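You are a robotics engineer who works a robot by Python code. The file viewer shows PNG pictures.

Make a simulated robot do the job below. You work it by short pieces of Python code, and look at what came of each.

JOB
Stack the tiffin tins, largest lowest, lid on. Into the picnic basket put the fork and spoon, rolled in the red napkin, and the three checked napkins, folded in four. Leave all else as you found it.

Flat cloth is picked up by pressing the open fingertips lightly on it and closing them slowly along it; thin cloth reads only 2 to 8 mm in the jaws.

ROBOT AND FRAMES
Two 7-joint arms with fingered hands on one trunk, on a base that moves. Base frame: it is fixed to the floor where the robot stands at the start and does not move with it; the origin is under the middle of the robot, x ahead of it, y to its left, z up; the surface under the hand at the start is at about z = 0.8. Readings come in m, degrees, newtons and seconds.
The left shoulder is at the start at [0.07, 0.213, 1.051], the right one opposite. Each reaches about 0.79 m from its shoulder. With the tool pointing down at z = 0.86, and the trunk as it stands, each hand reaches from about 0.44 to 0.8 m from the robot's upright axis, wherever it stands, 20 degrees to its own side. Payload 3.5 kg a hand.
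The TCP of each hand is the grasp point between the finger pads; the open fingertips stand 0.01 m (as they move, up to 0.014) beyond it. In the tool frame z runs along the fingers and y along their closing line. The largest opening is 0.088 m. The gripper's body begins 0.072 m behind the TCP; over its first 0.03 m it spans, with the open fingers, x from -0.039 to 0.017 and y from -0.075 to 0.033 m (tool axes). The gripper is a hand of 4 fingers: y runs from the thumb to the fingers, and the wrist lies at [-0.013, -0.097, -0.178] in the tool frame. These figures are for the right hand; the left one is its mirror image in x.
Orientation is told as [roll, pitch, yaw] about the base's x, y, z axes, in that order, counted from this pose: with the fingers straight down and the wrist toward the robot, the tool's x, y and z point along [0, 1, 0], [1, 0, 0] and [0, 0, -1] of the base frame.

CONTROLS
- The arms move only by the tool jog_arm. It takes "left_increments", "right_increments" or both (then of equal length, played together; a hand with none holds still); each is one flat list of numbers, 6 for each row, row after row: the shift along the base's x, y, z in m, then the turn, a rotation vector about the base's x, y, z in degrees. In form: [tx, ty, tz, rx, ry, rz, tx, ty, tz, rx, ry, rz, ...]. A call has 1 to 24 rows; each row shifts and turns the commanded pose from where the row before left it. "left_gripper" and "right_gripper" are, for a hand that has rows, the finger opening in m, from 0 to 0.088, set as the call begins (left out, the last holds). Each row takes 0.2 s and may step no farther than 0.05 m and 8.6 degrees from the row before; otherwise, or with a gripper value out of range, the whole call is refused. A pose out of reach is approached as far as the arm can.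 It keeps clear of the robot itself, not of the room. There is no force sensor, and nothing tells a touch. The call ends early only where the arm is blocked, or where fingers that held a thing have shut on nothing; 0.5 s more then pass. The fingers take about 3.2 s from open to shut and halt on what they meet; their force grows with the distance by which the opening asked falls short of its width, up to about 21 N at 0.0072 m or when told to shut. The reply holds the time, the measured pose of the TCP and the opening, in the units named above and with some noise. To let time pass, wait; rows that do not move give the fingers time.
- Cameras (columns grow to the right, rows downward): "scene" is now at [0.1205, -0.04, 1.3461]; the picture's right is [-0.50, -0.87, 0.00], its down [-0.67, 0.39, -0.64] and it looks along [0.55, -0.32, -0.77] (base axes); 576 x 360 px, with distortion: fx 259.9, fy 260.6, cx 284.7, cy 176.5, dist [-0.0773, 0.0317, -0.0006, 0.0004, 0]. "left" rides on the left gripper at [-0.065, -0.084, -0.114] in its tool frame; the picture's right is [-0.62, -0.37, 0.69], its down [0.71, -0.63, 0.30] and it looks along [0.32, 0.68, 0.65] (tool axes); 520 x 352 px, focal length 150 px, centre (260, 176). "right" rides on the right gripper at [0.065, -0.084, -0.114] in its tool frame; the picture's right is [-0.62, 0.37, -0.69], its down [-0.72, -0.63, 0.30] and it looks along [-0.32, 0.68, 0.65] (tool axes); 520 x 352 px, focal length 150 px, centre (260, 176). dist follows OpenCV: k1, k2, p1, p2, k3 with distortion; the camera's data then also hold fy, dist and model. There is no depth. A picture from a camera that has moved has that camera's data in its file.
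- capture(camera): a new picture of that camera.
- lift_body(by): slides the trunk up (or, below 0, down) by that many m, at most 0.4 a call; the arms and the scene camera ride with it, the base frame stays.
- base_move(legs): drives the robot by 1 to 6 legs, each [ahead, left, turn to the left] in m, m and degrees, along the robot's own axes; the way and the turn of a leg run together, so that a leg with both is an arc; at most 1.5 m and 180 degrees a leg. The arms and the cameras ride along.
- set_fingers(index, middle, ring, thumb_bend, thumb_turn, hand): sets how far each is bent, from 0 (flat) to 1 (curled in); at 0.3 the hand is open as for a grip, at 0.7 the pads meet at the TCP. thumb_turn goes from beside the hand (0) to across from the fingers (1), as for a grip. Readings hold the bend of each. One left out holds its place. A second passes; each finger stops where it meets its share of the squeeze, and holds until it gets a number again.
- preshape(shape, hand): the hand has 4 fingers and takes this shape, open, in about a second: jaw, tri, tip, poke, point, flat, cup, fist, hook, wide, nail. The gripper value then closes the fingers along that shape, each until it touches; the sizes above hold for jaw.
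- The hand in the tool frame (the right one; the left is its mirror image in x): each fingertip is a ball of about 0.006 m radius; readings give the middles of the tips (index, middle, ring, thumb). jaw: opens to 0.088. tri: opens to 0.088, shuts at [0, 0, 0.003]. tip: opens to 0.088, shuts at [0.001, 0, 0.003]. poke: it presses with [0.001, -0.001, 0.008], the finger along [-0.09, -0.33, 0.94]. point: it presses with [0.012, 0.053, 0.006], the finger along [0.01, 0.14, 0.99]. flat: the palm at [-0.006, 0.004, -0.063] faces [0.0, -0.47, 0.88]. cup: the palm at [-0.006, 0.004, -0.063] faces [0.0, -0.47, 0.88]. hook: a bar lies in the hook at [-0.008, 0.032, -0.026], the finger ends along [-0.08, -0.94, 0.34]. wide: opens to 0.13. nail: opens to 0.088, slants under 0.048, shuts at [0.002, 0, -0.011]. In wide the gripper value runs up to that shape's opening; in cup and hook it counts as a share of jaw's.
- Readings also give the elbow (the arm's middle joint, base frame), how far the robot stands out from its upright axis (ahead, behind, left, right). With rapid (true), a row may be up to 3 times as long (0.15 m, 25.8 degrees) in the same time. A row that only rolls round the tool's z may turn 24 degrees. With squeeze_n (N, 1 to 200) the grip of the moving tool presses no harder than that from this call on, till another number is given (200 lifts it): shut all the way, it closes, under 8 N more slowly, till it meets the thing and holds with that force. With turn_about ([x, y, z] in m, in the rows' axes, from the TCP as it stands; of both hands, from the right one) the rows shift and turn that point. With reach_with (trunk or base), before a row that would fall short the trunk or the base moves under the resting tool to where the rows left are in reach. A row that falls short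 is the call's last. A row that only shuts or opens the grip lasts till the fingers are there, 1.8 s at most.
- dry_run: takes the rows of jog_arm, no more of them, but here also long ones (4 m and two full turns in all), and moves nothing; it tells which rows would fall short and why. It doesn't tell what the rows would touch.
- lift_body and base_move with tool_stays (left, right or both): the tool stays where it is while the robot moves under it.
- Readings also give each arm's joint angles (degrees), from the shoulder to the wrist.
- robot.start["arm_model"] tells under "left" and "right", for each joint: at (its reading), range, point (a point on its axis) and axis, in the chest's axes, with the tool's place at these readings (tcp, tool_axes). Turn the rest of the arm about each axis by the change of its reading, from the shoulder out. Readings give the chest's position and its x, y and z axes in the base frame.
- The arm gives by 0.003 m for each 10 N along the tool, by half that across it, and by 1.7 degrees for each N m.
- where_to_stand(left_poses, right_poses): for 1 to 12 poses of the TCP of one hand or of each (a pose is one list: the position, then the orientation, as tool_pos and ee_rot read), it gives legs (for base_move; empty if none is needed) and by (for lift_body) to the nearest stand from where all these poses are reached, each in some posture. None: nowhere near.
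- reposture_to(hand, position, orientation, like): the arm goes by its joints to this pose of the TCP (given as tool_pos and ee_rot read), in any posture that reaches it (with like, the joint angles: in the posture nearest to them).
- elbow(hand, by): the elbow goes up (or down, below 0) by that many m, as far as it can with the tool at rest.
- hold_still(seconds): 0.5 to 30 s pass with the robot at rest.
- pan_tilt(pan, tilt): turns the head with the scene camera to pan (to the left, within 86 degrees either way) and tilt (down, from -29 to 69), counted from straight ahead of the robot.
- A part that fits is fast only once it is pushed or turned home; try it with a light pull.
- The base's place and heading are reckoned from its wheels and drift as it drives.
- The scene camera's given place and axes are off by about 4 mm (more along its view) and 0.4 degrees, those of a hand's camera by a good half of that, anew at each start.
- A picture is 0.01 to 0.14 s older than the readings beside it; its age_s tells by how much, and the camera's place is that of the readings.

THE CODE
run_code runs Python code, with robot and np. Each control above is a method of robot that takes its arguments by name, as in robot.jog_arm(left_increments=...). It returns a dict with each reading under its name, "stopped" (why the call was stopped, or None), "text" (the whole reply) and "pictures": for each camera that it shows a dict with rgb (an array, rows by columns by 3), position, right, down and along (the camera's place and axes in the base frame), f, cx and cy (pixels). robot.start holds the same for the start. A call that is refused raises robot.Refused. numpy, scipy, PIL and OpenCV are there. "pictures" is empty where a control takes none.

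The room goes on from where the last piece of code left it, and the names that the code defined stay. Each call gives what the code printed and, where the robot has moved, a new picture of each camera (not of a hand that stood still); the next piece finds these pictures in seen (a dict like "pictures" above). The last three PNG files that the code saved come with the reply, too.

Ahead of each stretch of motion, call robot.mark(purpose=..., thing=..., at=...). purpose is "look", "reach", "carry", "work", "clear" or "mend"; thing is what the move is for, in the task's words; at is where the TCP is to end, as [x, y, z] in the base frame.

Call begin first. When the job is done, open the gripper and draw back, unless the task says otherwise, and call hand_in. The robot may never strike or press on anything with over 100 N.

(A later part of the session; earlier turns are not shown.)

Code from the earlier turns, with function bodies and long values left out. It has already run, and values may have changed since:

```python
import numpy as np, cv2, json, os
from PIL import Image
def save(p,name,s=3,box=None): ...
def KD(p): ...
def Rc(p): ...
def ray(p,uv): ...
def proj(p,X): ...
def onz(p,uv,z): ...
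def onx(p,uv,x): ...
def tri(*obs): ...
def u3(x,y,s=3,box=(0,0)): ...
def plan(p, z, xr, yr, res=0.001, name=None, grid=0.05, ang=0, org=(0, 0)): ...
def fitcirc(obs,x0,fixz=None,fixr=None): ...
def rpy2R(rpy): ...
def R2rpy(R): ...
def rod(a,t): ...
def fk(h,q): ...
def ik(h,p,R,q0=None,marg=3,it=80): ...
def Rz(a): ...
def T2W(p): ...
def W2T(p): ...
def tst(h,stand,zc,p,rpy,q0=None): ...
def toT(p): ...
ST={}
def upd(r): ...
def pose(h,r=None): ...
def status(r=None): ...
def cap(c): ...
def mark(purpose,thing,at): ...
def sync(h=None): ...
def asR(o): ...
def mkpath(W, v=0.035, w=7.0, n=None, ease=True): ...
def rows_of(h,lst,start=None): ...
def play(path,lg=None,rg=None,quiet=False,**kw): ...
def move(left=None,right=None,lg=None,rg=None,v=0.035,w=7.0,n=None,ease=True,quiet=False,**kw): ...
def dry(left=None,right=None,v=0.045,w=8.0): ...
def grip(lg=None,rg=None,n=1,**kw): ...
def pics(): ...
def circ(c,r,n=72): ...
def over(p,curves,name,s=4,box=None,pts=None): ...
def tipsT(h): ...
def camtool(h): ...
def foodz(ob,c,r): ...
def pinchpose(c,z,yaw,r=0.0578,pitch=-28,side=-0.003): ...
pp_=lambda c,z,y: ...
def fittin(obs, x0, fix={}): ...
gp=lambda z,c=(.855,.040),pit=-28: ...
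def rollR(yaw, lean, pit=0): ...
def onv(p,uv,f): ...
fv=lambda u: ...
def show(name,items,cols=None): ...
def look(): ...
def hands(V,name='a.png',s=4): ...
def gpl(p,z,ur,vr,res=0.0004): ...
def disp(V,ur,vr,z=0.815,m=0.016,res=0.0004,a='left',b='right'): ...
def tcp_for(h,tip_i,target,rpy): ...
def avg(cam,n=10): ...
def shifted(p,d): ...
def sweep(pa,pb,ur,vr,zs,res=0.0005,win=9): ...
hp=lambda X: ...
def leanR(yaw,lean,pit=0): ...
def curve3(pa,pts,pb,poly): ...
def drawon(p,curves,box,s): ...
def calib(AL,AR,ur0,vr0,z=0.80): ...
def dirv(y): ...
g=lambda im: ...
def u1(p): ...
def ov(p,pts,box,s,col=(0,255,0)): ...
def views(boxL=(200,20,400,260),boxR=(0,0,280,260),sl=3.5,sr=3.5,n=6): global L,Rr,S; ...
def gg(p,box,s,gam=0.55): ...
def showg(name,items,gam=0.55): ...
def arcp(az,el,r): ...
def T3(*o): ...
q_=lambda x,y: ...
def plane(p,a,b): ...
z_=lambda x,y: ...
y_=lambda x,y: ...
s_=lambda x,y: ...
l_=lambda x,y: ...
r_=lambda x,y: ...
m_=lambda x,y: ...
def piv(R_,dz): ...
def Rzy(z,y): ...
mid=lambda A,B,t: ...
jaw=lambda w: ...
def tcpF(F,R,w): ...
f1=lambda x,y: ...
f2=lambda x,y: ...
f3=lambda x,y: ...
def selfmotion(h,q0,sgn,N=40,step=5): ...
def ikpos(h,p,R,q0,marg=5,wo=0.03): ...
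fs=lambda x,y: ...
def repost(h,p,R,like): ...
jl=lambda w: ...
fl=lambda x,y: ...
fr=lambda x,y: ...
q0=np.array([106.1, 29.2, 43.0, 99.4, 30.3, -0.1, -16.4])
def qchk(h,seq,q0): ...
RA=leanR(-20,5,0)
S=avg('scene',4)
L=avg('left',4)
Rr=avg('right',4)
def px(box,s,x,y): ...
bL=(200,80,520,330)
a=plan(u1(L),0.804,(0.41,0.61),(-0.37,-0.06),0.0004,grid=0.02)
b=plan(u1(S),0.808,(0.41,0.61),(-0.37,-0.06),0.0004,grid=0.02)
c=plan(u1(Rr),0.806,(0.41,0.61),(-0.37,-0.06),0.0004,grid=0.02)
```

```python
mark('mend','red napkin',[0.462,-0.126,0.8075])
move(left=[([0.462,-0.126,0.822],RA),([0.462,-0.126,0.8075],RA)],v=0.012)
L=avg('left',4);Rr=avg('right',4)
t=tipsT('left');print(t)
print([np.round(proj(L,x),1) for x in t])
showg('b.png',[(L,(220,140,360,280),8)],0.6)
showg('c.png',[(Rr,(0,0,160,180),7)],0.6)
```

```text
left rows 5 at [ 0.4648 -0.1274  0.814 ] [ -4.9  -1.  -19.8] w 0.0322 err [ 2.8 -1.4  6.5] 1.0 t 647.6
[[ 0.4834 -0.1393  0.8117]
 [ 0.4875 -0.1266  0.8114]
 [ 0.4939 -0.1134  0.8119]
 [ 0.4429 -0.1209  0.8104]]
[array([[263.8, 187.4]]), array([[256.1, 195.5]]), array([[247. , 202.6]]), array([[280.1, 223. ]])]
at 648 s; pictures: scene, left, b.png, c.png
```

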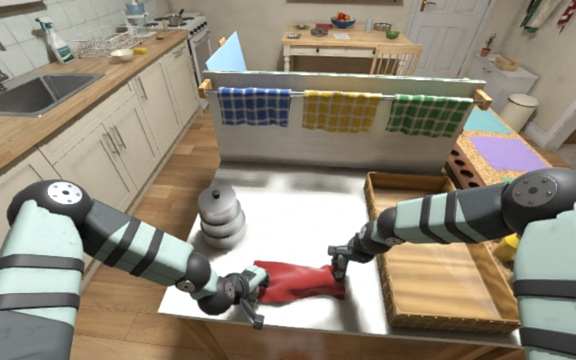

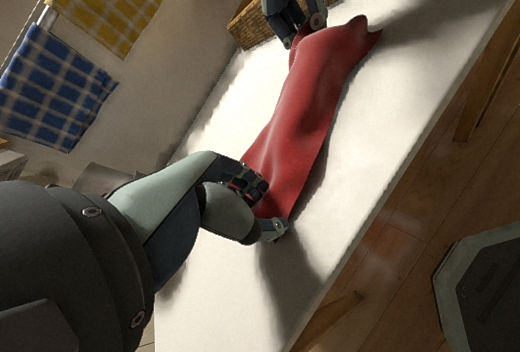

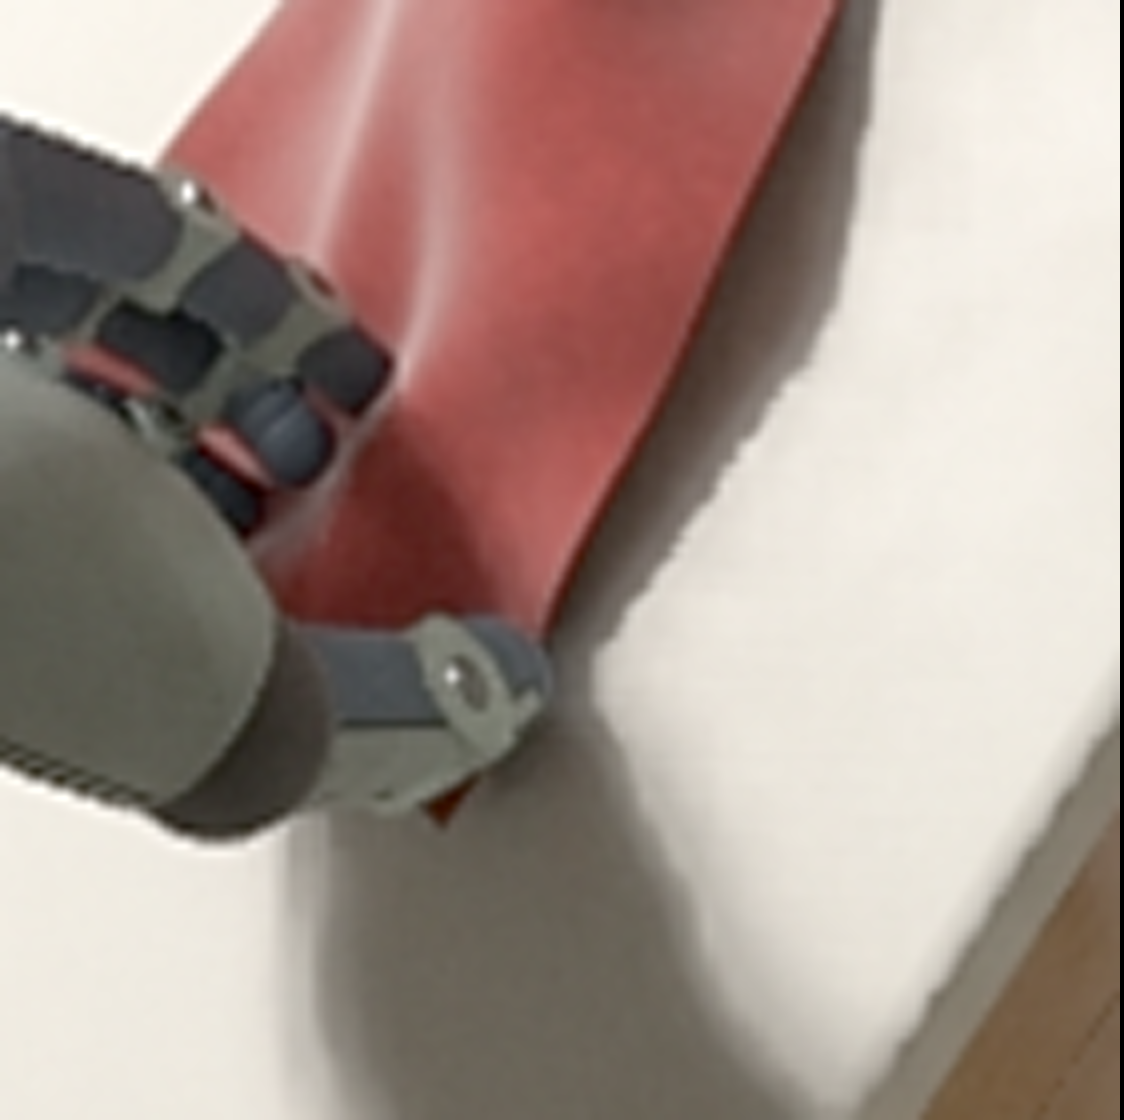

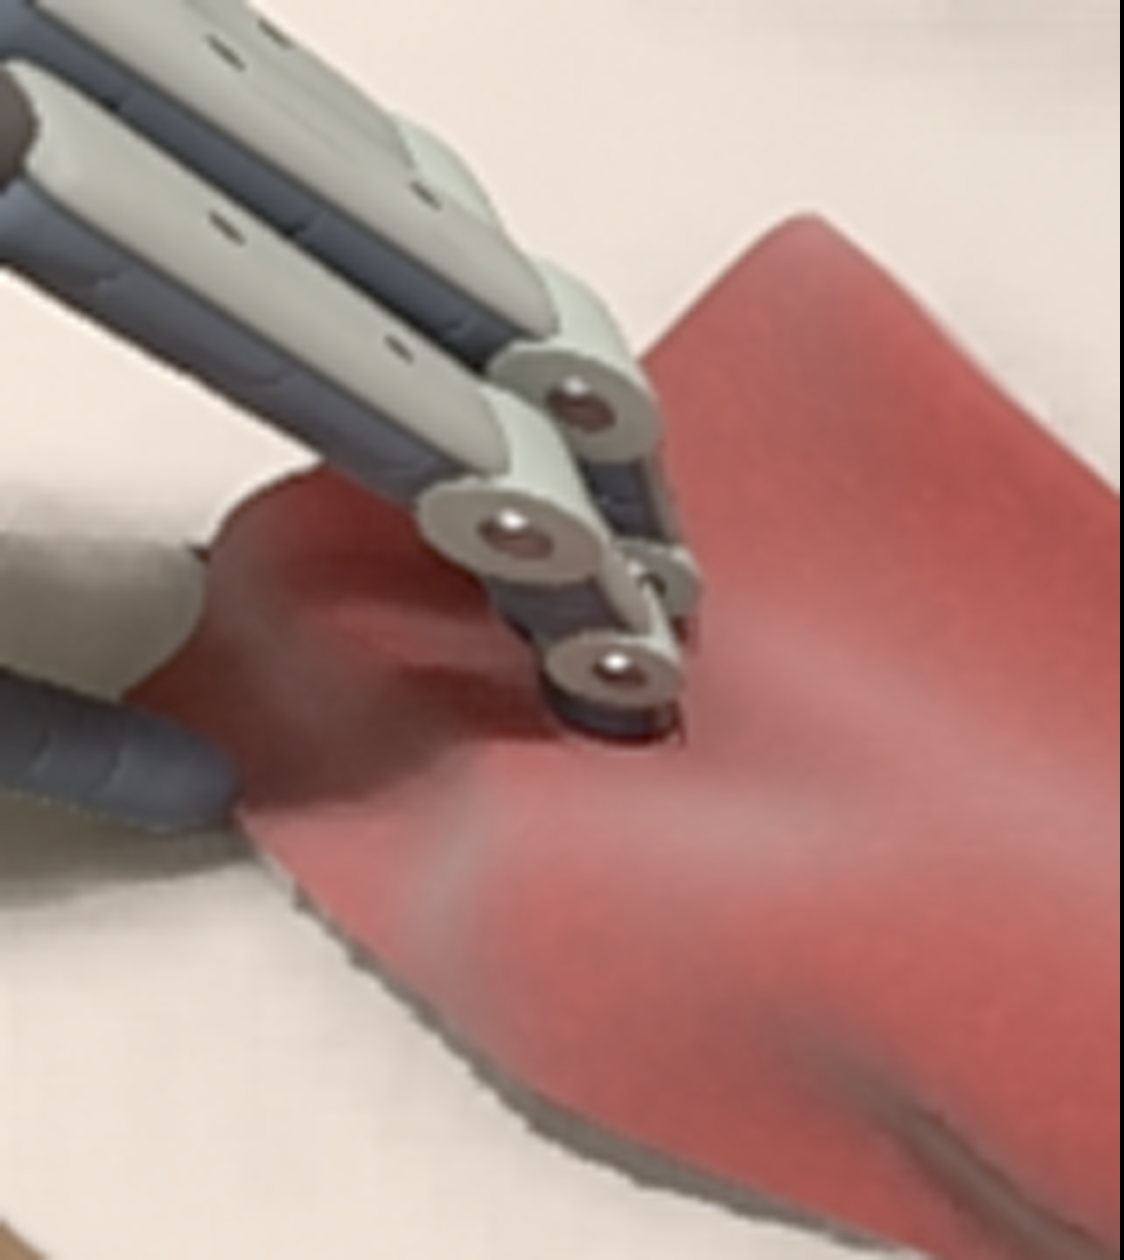

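```python
S=avg('scene',4)
showg('a.png',[(S,(220,230,370,330),8)],0.8)
showg('b.png',[(L,(200,0,420,270),5)],0.7)
showg('c.png',[(Rr,(0,0,300,280),5)],0.7)
```

```text
at 649 s; pictures: a.png, b.png, c.png
```

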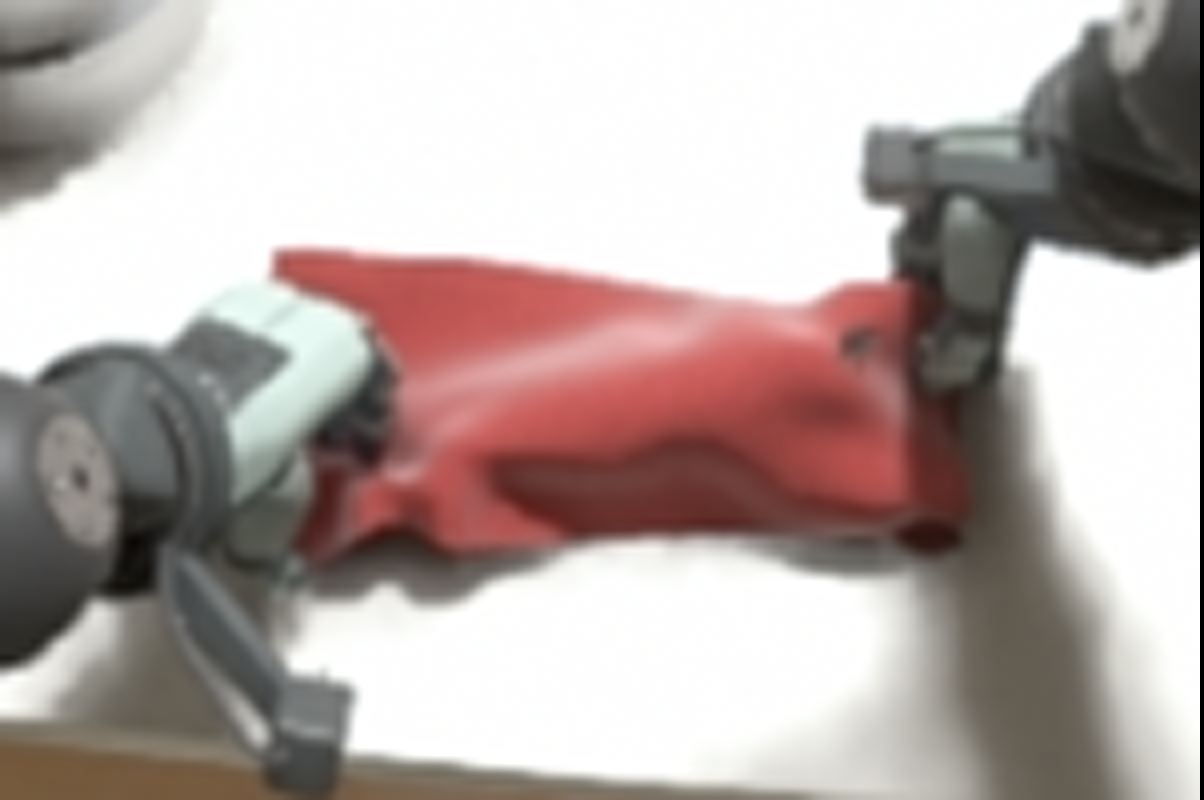

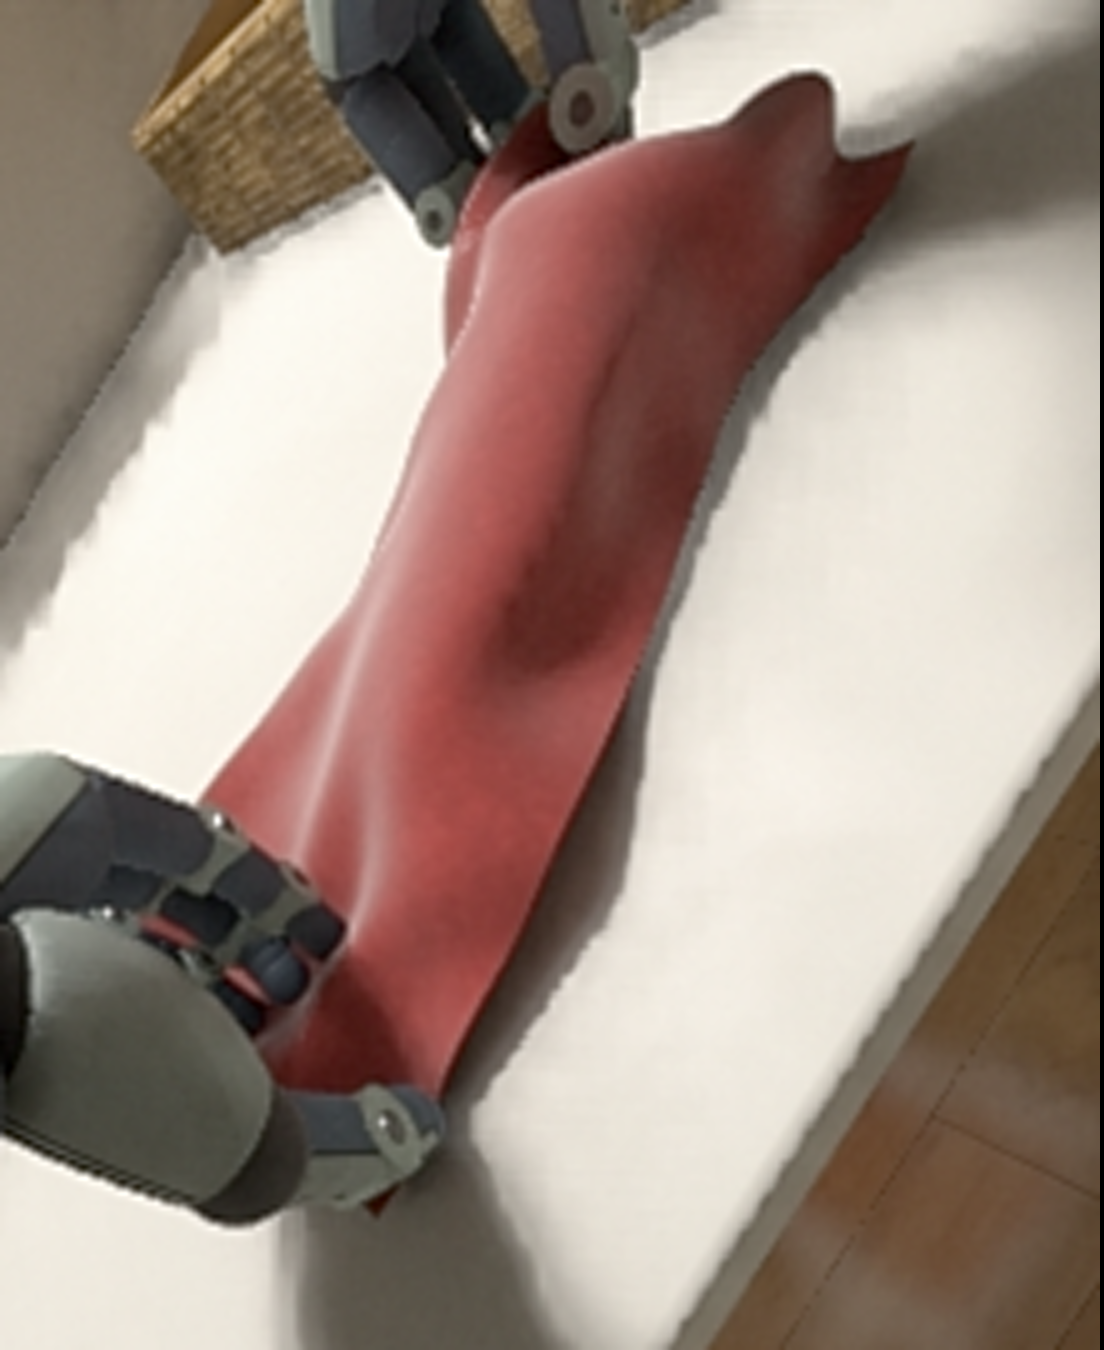

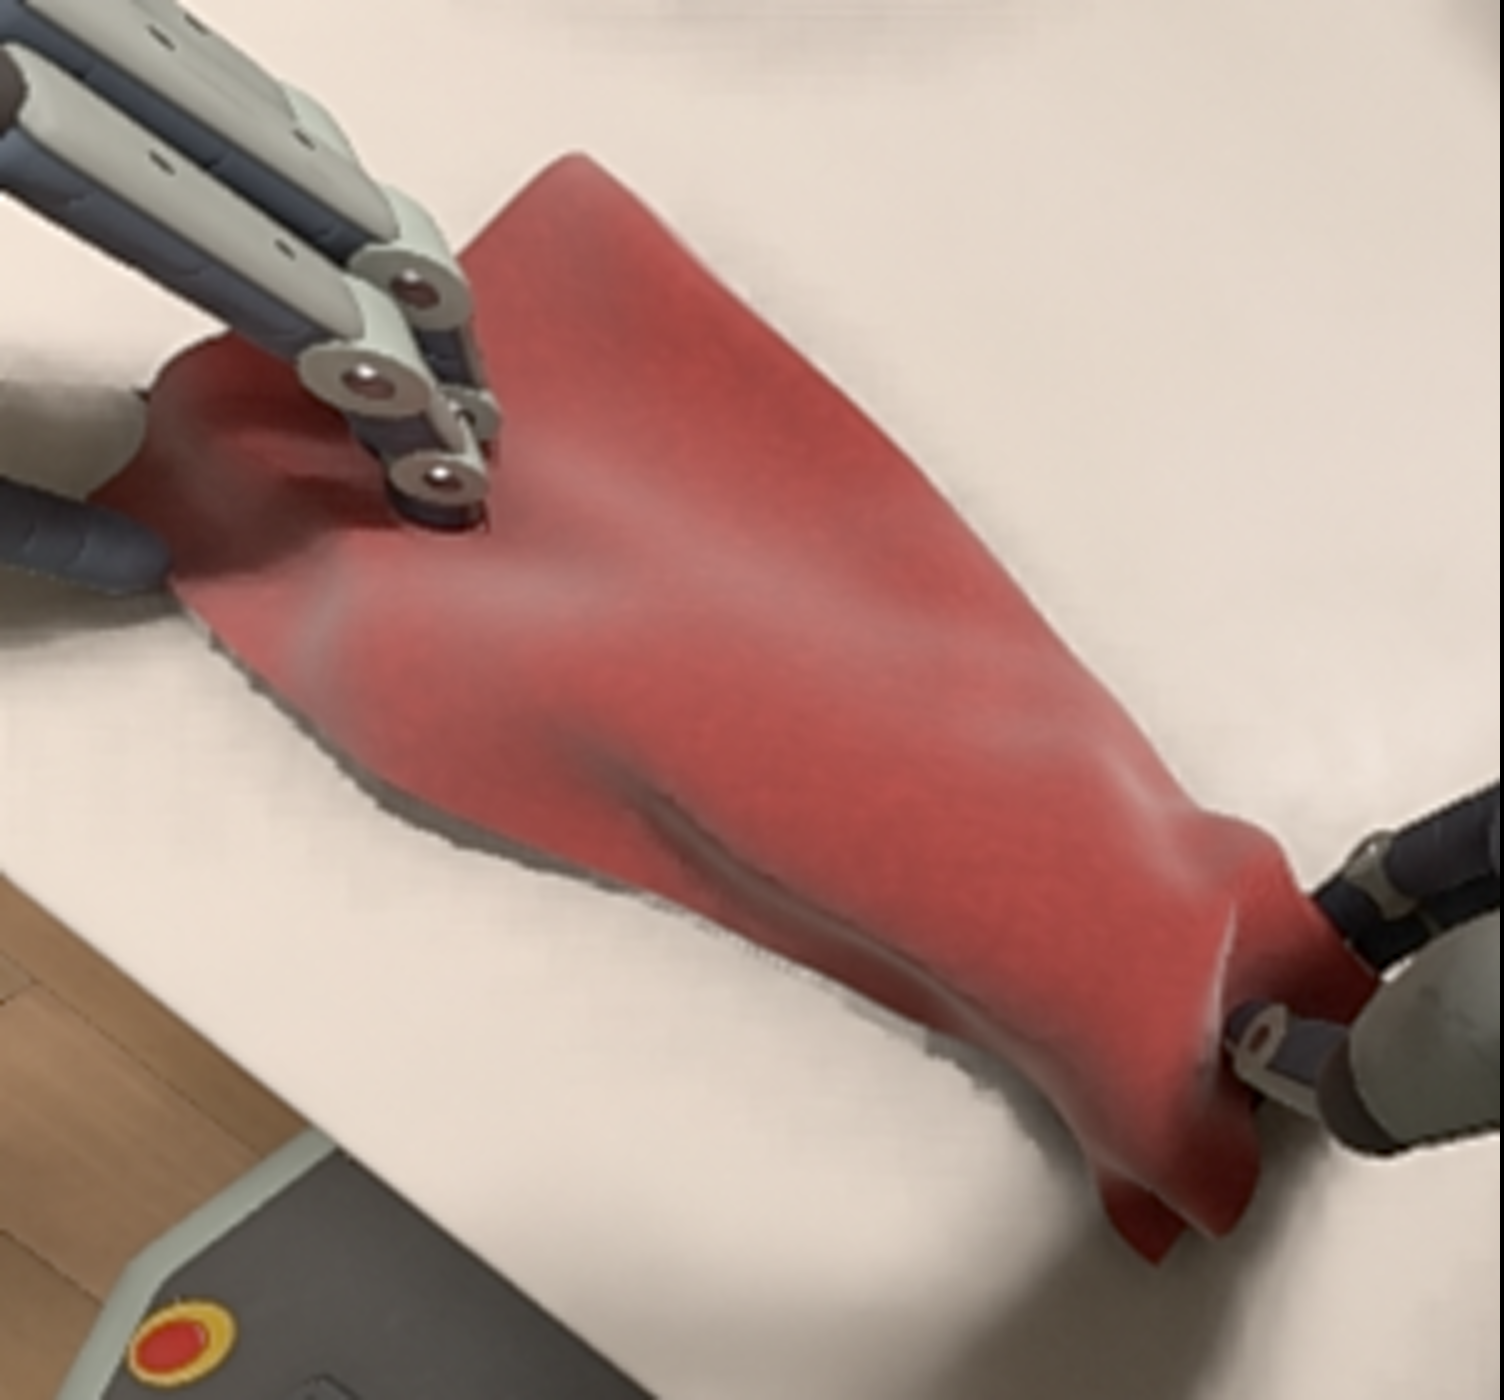

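```python
mark('mend','red napkin',[0.463,-0.126,0.84])
move(left=[([0.463,-0.126,0.84],RA)],v=0.012,n=5)
S=avg('scene',4);L=avg('left',4);Rr=avg('right',4)
showg('a.png',[(S,(220,230,370,330),8)],0.8)
showg('b.png',[(L,(200,0,420,270),5)],0.7)
showg('c.png',[(Rr,(0,0,300,280),5)],0.7)
```

```text
left rows 5 at [ 0.463  -0.1257  0.8396] [ -4.9   0.1 -19.9] w 0.0311 err [-0.   0.3 -0.4] 0.2 t 650.7
at 651 s; pictures: scene, left, a.png, b.png, c.png
```

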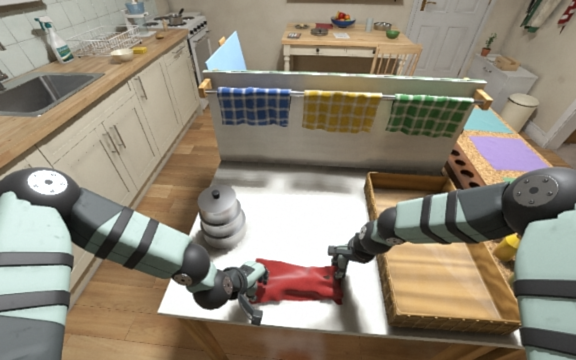

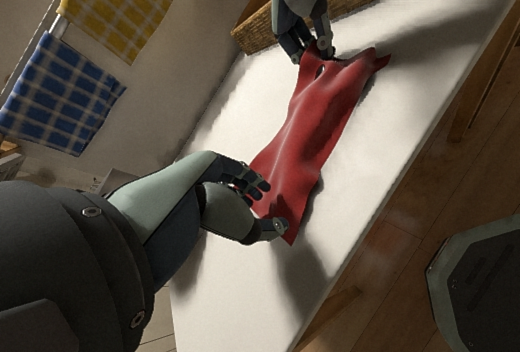

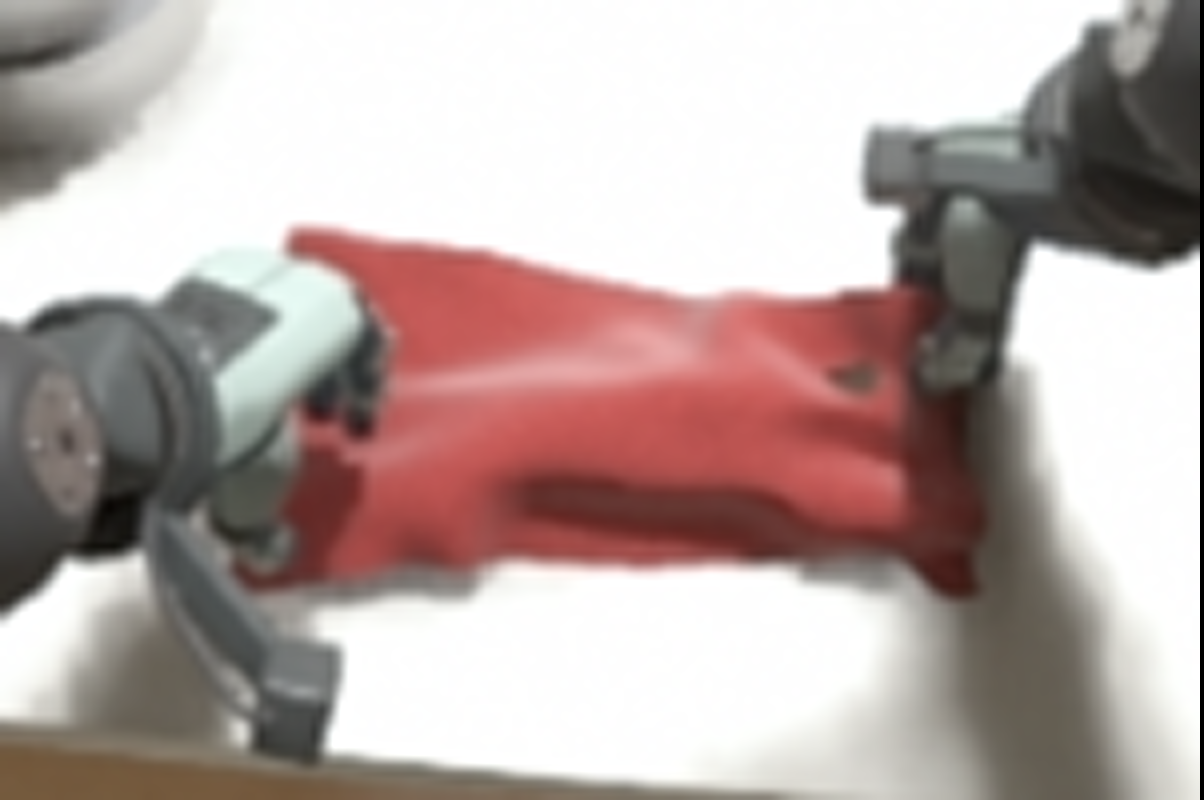

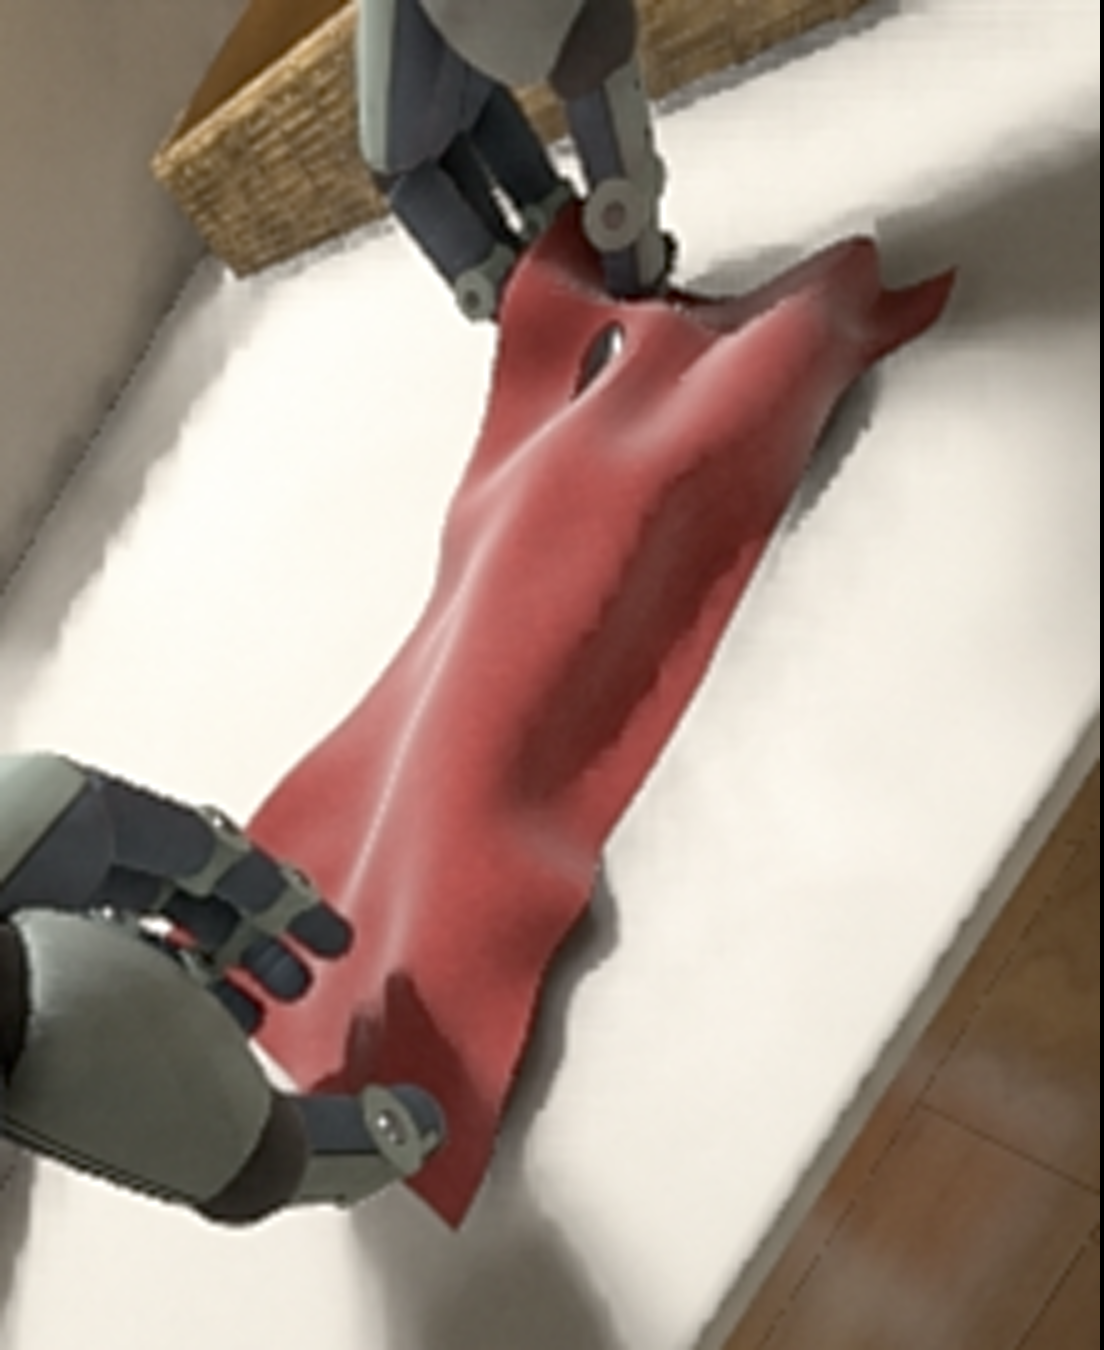

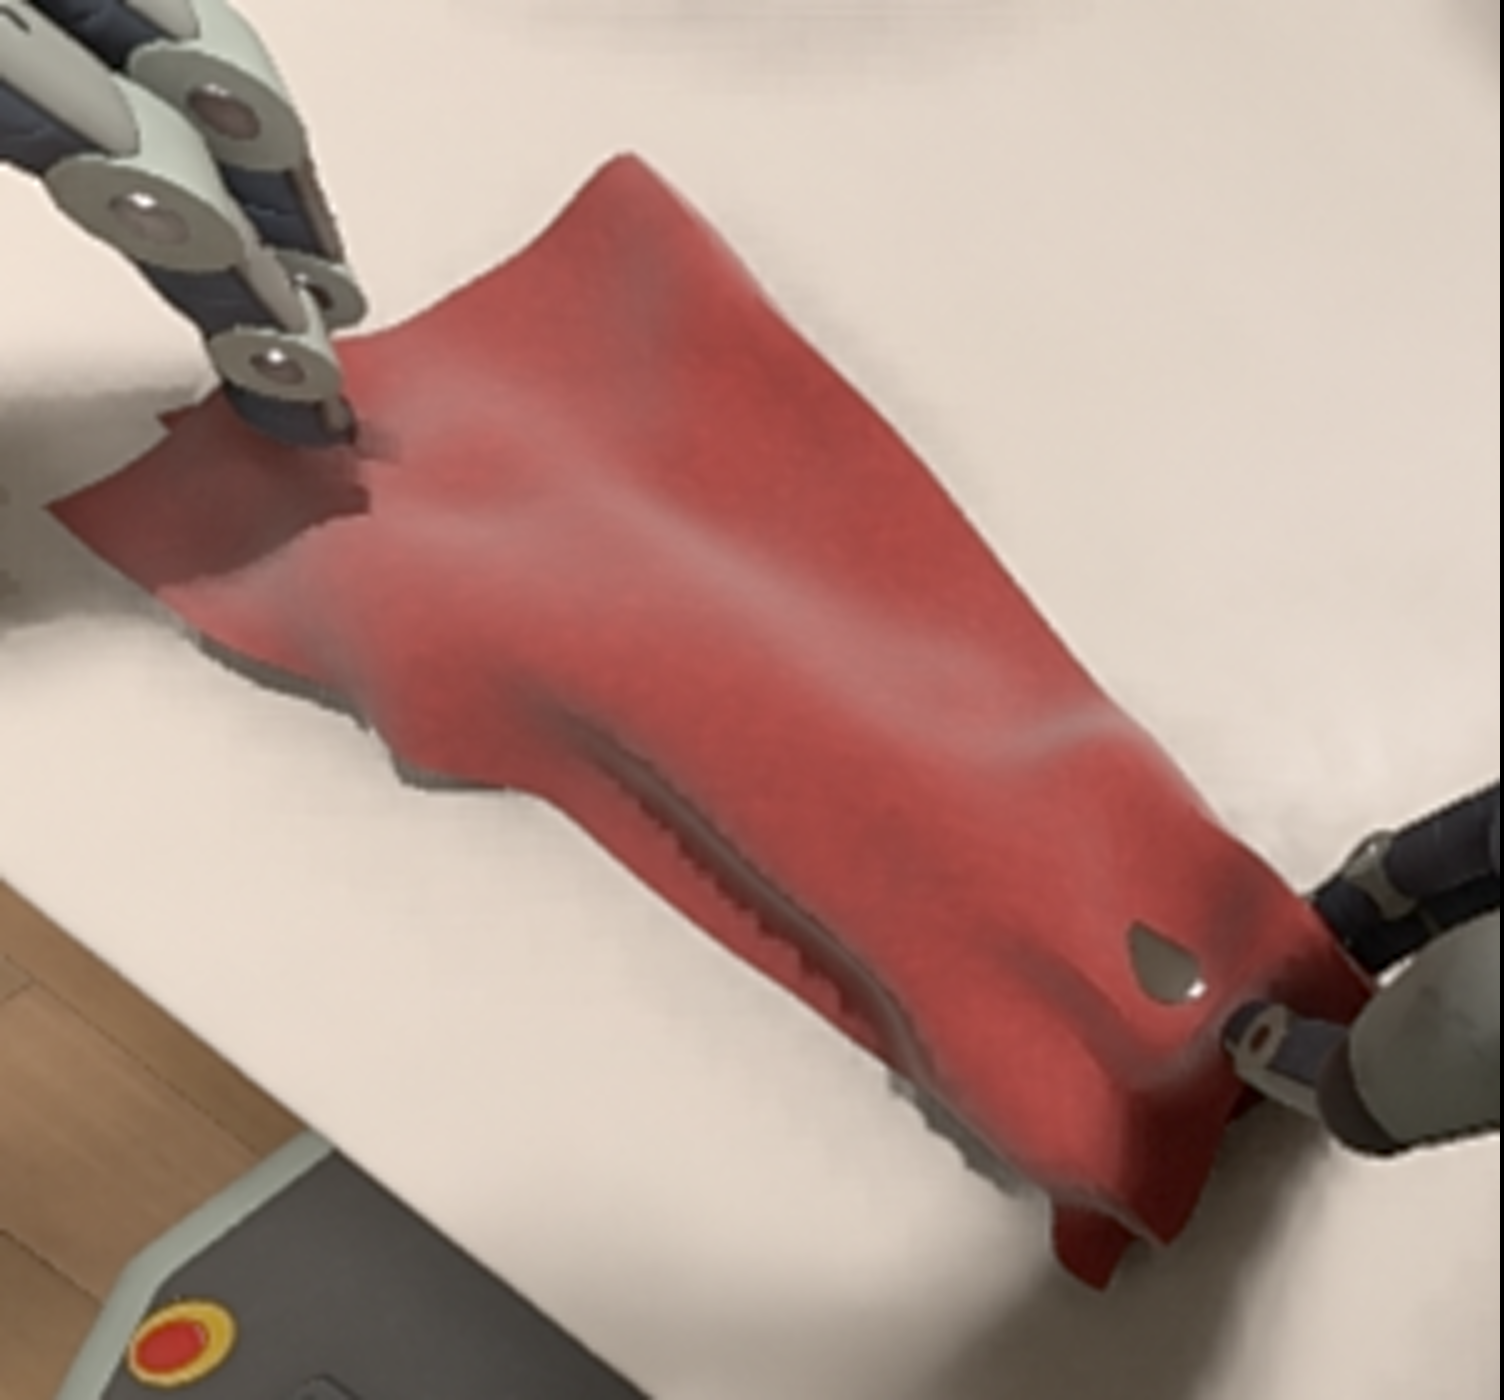

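```python
S=avg('scene',4);L=avg('left',6);Rr=avg('right',6)
showg('a.png',[(L,(240,130,340,260),10)],0.6)
showg('b.png',[(Rr,(0,50,130,180),10)],0.6)
showg('c.png',[(L,(290,30,360,100),12),(Rr,(200,160,280,230),12)],0.6)
```

```text
at 651 s; pictures: a.png, b.png, c.png
```

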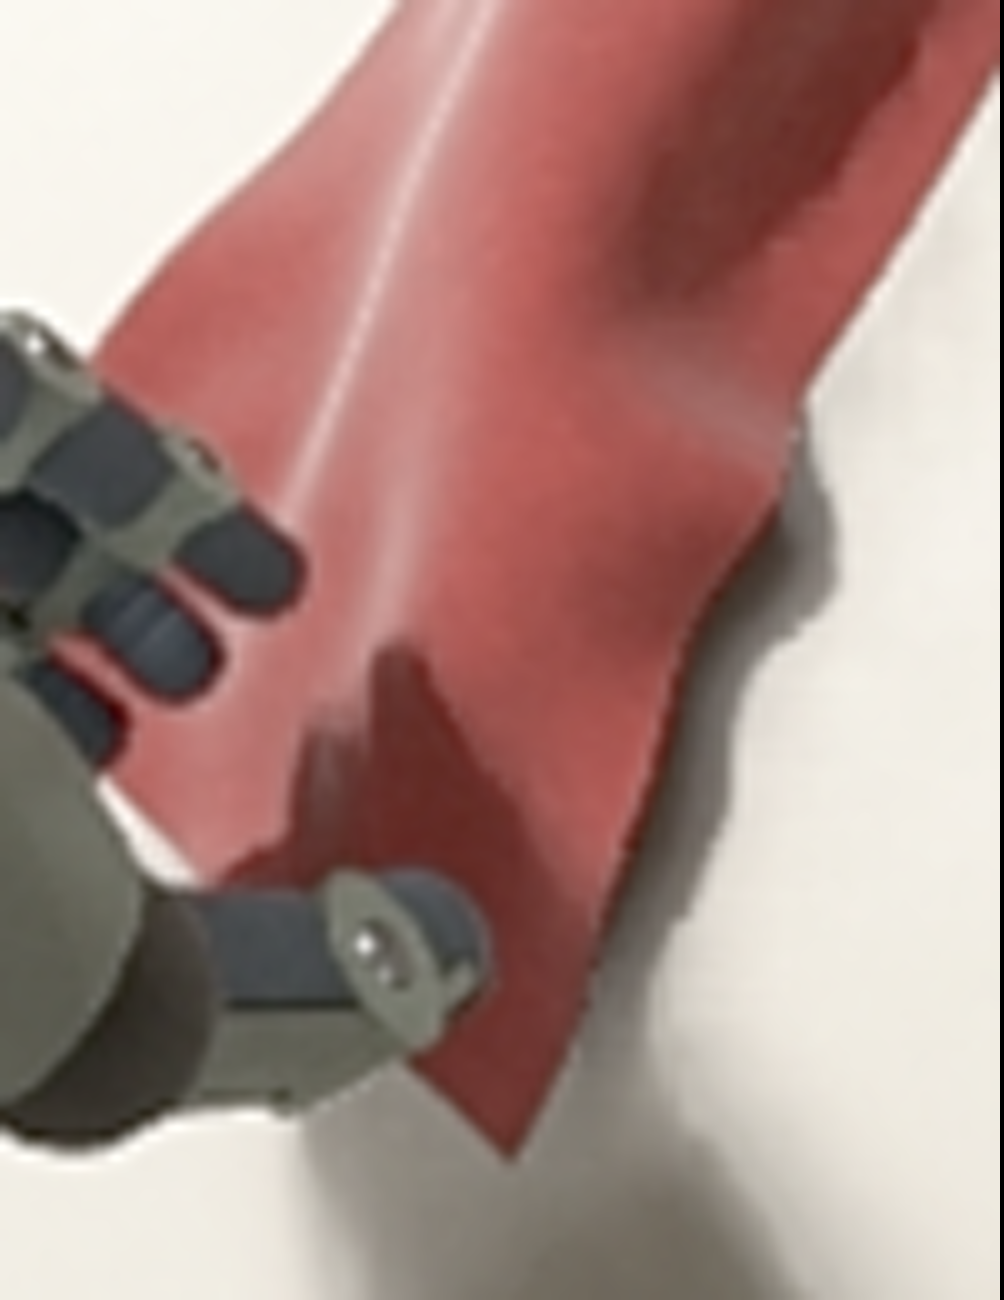

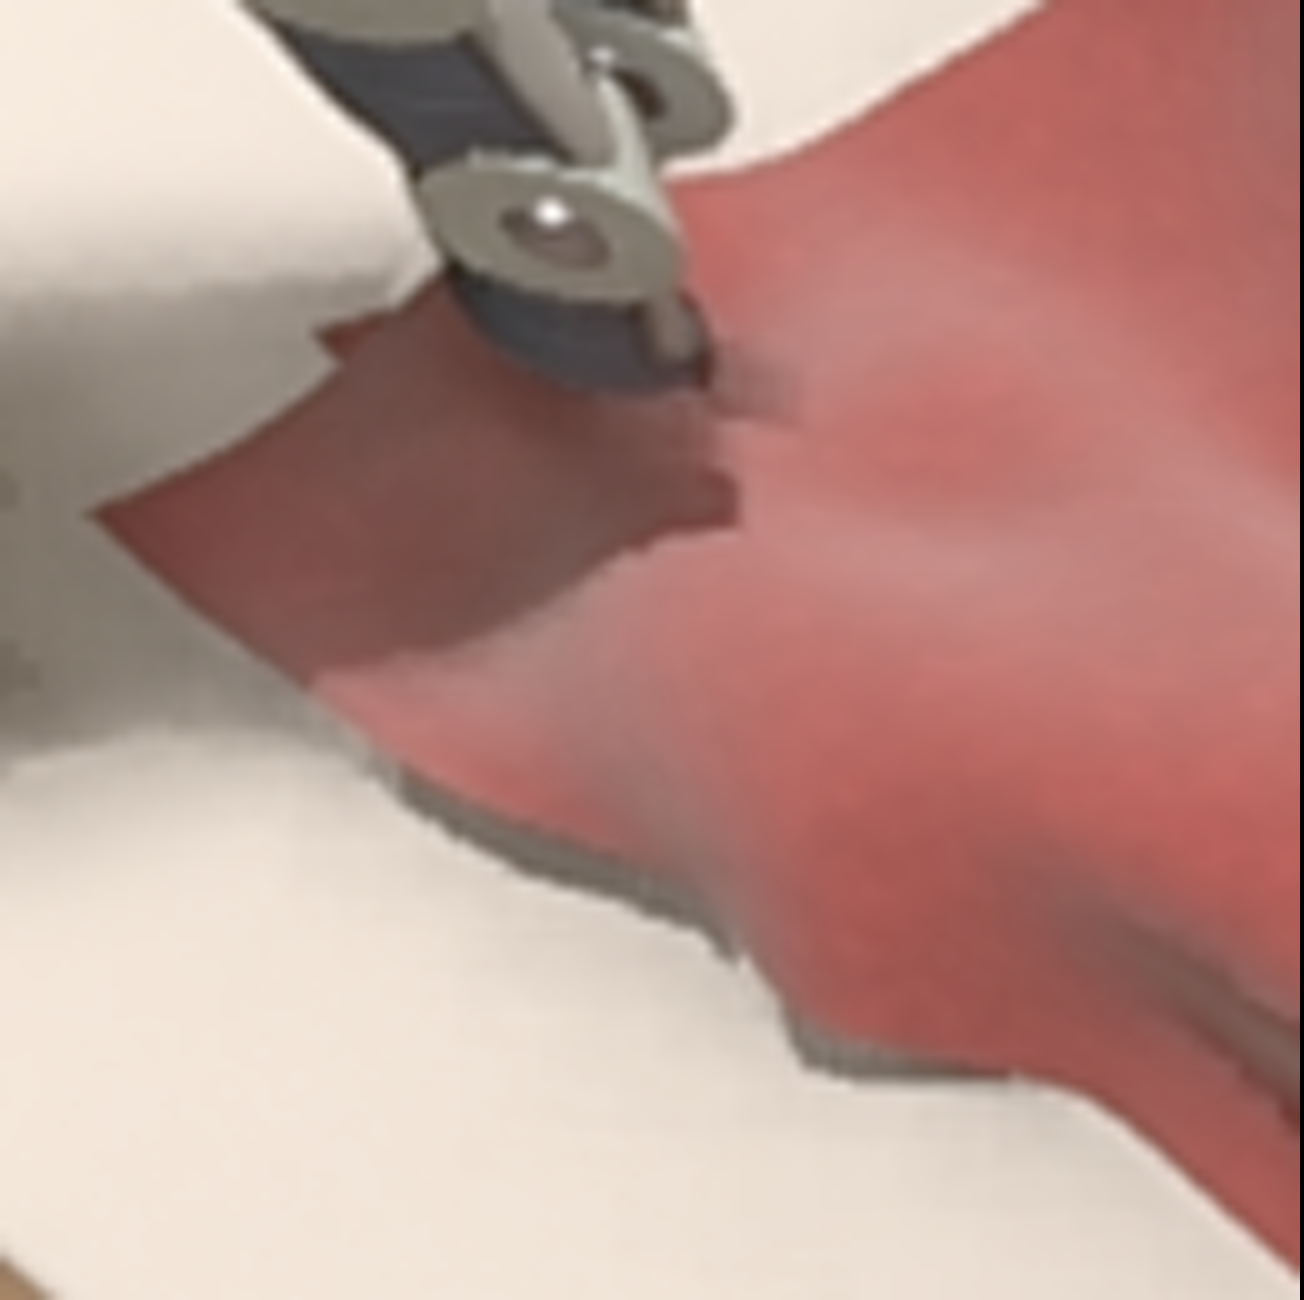

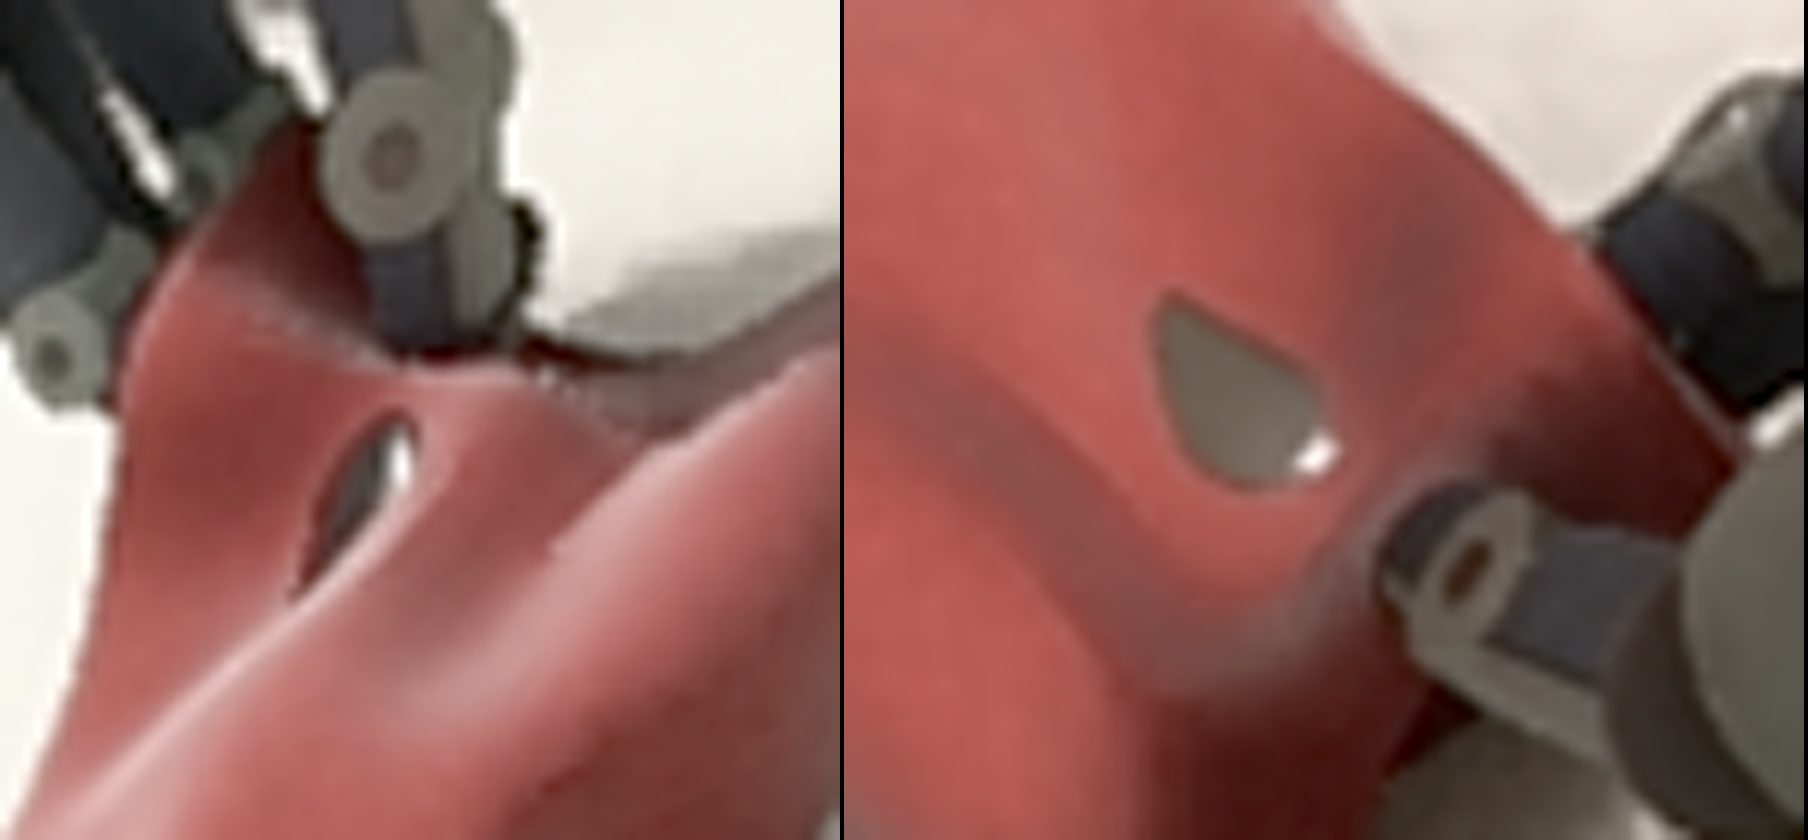

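```python
print('spoon tip',T3((L,(290+405/12,30+420/12)),(Rr,(200+(1325-844)/12,160+470/12))))
print('spoon exit',T3((L,(290+297/12,30+595/12)),(Rr,(200+(1165-844)/12,160+293/12))))
bl=lambda x,y:(240+x/10-.5,130+y/10-.5)
br=lambda x,y:(0+x/10-.5,50+y/10-.5)
polyR=[br(88,514),br(300,680),br(400,765),br(560,835),br(680,875),br(745,950),br(815,1025),br(900,1050),br(1080,1095),br(1300,1275)]
curve3(L,[bl(512,1163),bl(585,975),bl(625,860),bl(680,660),bl(720,580),bl(775,495),bl(808,395),bl(900,245)],Rr,polyR)
for x,y in [(512,1163),(585,975),(625,860),(680,660),(775,495),(808,395),(900,245)]:
    print(np.round(onz(L,bl(x,y),0.803),4))
print('inner corner',onz(Rr,br(312,330),0.803),'outer',onz(Rr,br(88,514),0.803))
a=plan(u1(L),0.804,(0.41,0.61),(-0.37,-0.06),0.0004,grid=0.02)
b=plan(u1(S),0.812,(0.41,0.61),(-0.37,-0.06),0.0004,grid=0.02)
Image.fromarray(np.hstack([a,b])).save('a.png')
```

```text
spoon tip (array([ 0.5182, -0.3112,  0.8244]), [0.0043, 0.0043])
spoon exit (array([ 0.52  , -0.2906,  0.8236]), [0.0042, 0.0042])
(290.7, 245.8) (array([ 0.4437, -0.0947,  0.7865]), [0.0002, 0.0002])
(298.0, 227.0) (array([ 0.4456, -0.1183,  0.7915]), [0.0001, 0.0001])
(302.0, 215.5) (array([ 0.4484, -0.1317,  0.7925]), [0.0001, 0.0001])
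(307.5, 195.5) (array([ 0.4538, -0.1548,  0.7956]), [0.0002, 0.0002])
(311.5, 187.5) (array([ 0.4534, -0.1652,  0.7974]), [0.0001, 0.0001])
(317.0, 179.0) (array([ 0.4606, -0.1787,  0.7844]), [0.0004, 0.0004])
(320.3, 169.0) (array([ 0.462 , -0.1919,  0.7866]), [0.0003, 0.0003])
(329.5, 154.0) (array([ 0.4617, -0.211 ,  0.7898]), [0.0018, 0.0018])
[ 0.4364 -0.0998  0.803 ]
[ 0.4402 -0.1203  0.803 ]
[ 0.4431 -0.1329  0.803 ]
[ 0.4496 -0.1546  0.803 ]
[ 0.4501 -0.1758  0.803 ]
[ 0.453  -0.1876  0.803 ]
[ 0.4528 -0.2073  0.803 ]
inner corner [ 0.4703 -0.0955  0.803 ] outer [ 0.448  -0.1023  0.803 ]
at 651 s; pictures: a.png
```

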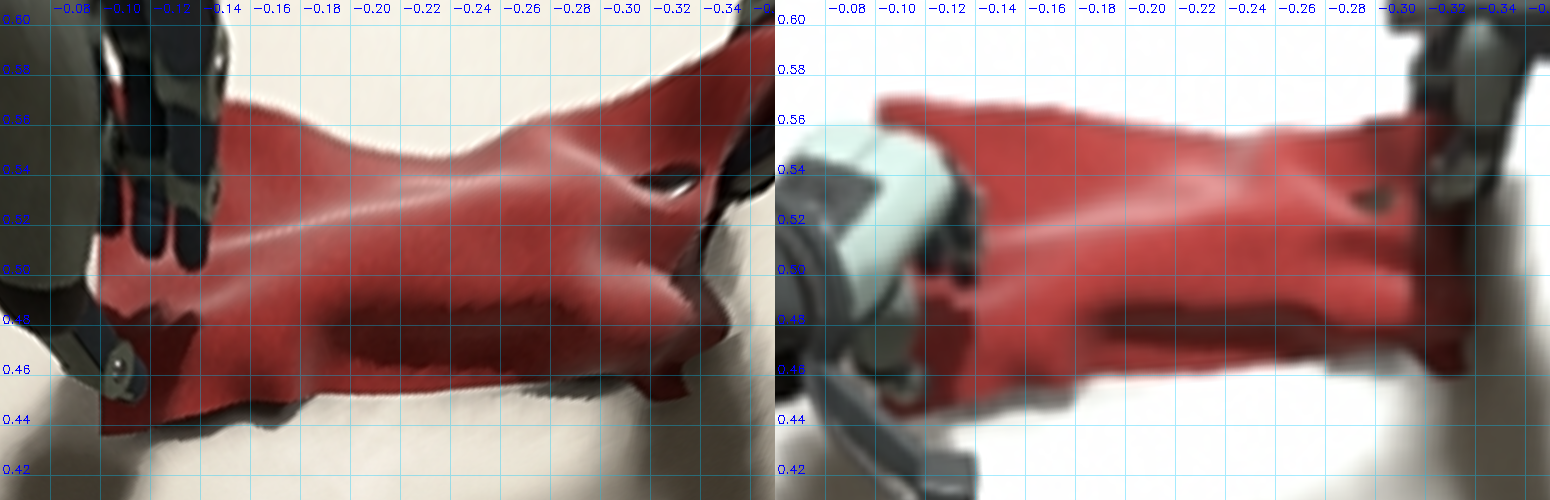

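```python
RB=leanR(-85,-8,0)
q0=np.array(ST['left_joint angles'])
seq=[([0.455,-0.128,0.85],leanR(-50,-2,0)),([0.4475,-0.133,0.84],RB),([0.4475,-0.133,0.808],RB)]
qchk('left',seq,q0)
qchk('left',[([0.4475,-0.133,0.808],RB),([0.47,-0.135,0.86],leanR(-80,-5,0)),([0.55,-0.14,0.9],leanR(-60,-5,-10)),([0.63,-0.16,0.84],leanR(-40,-5,-10))],[100,35,35,120,0,0,-100])
r=dry(left=seq)
```

```text
[112.  36.  35. 127.  12.  25. -72.] 0.0 [0.36 0.15 1.24]
[ 112.   36.   32.  121.    5.    3. -107.] 0.0 [0.36 0.15 1.24]
[ 106.   34.   32.  117.    2.    5. -110.] 0.0 [0.37 0.14 1.21]
[ 105.   35.   32.  117.    3.    5. -110.] 0.0002 [0.37 0.14 1.21]
[114.  35.  35. 117.   8.  -1. -98.] 0.0001 [0.36 0.14 1.25]
[113.  38.  40. 111.   5.   4. -86.] 0.0 [0.35 0.16 1.24]
[ 99.  25.  45.  92.   7.  17. -70.] 0.0 [0.4  0.09 1.19]
every row is in reach
left fingertips at the last pose, as now bent (base frame): [[0.411, -0.231, 0.803], [0.425, -0.232, 0.806], [0.438, -0.234, 0.811], [0.42, -0.187, 0.805]]
at 651 s; pictures: scene
```

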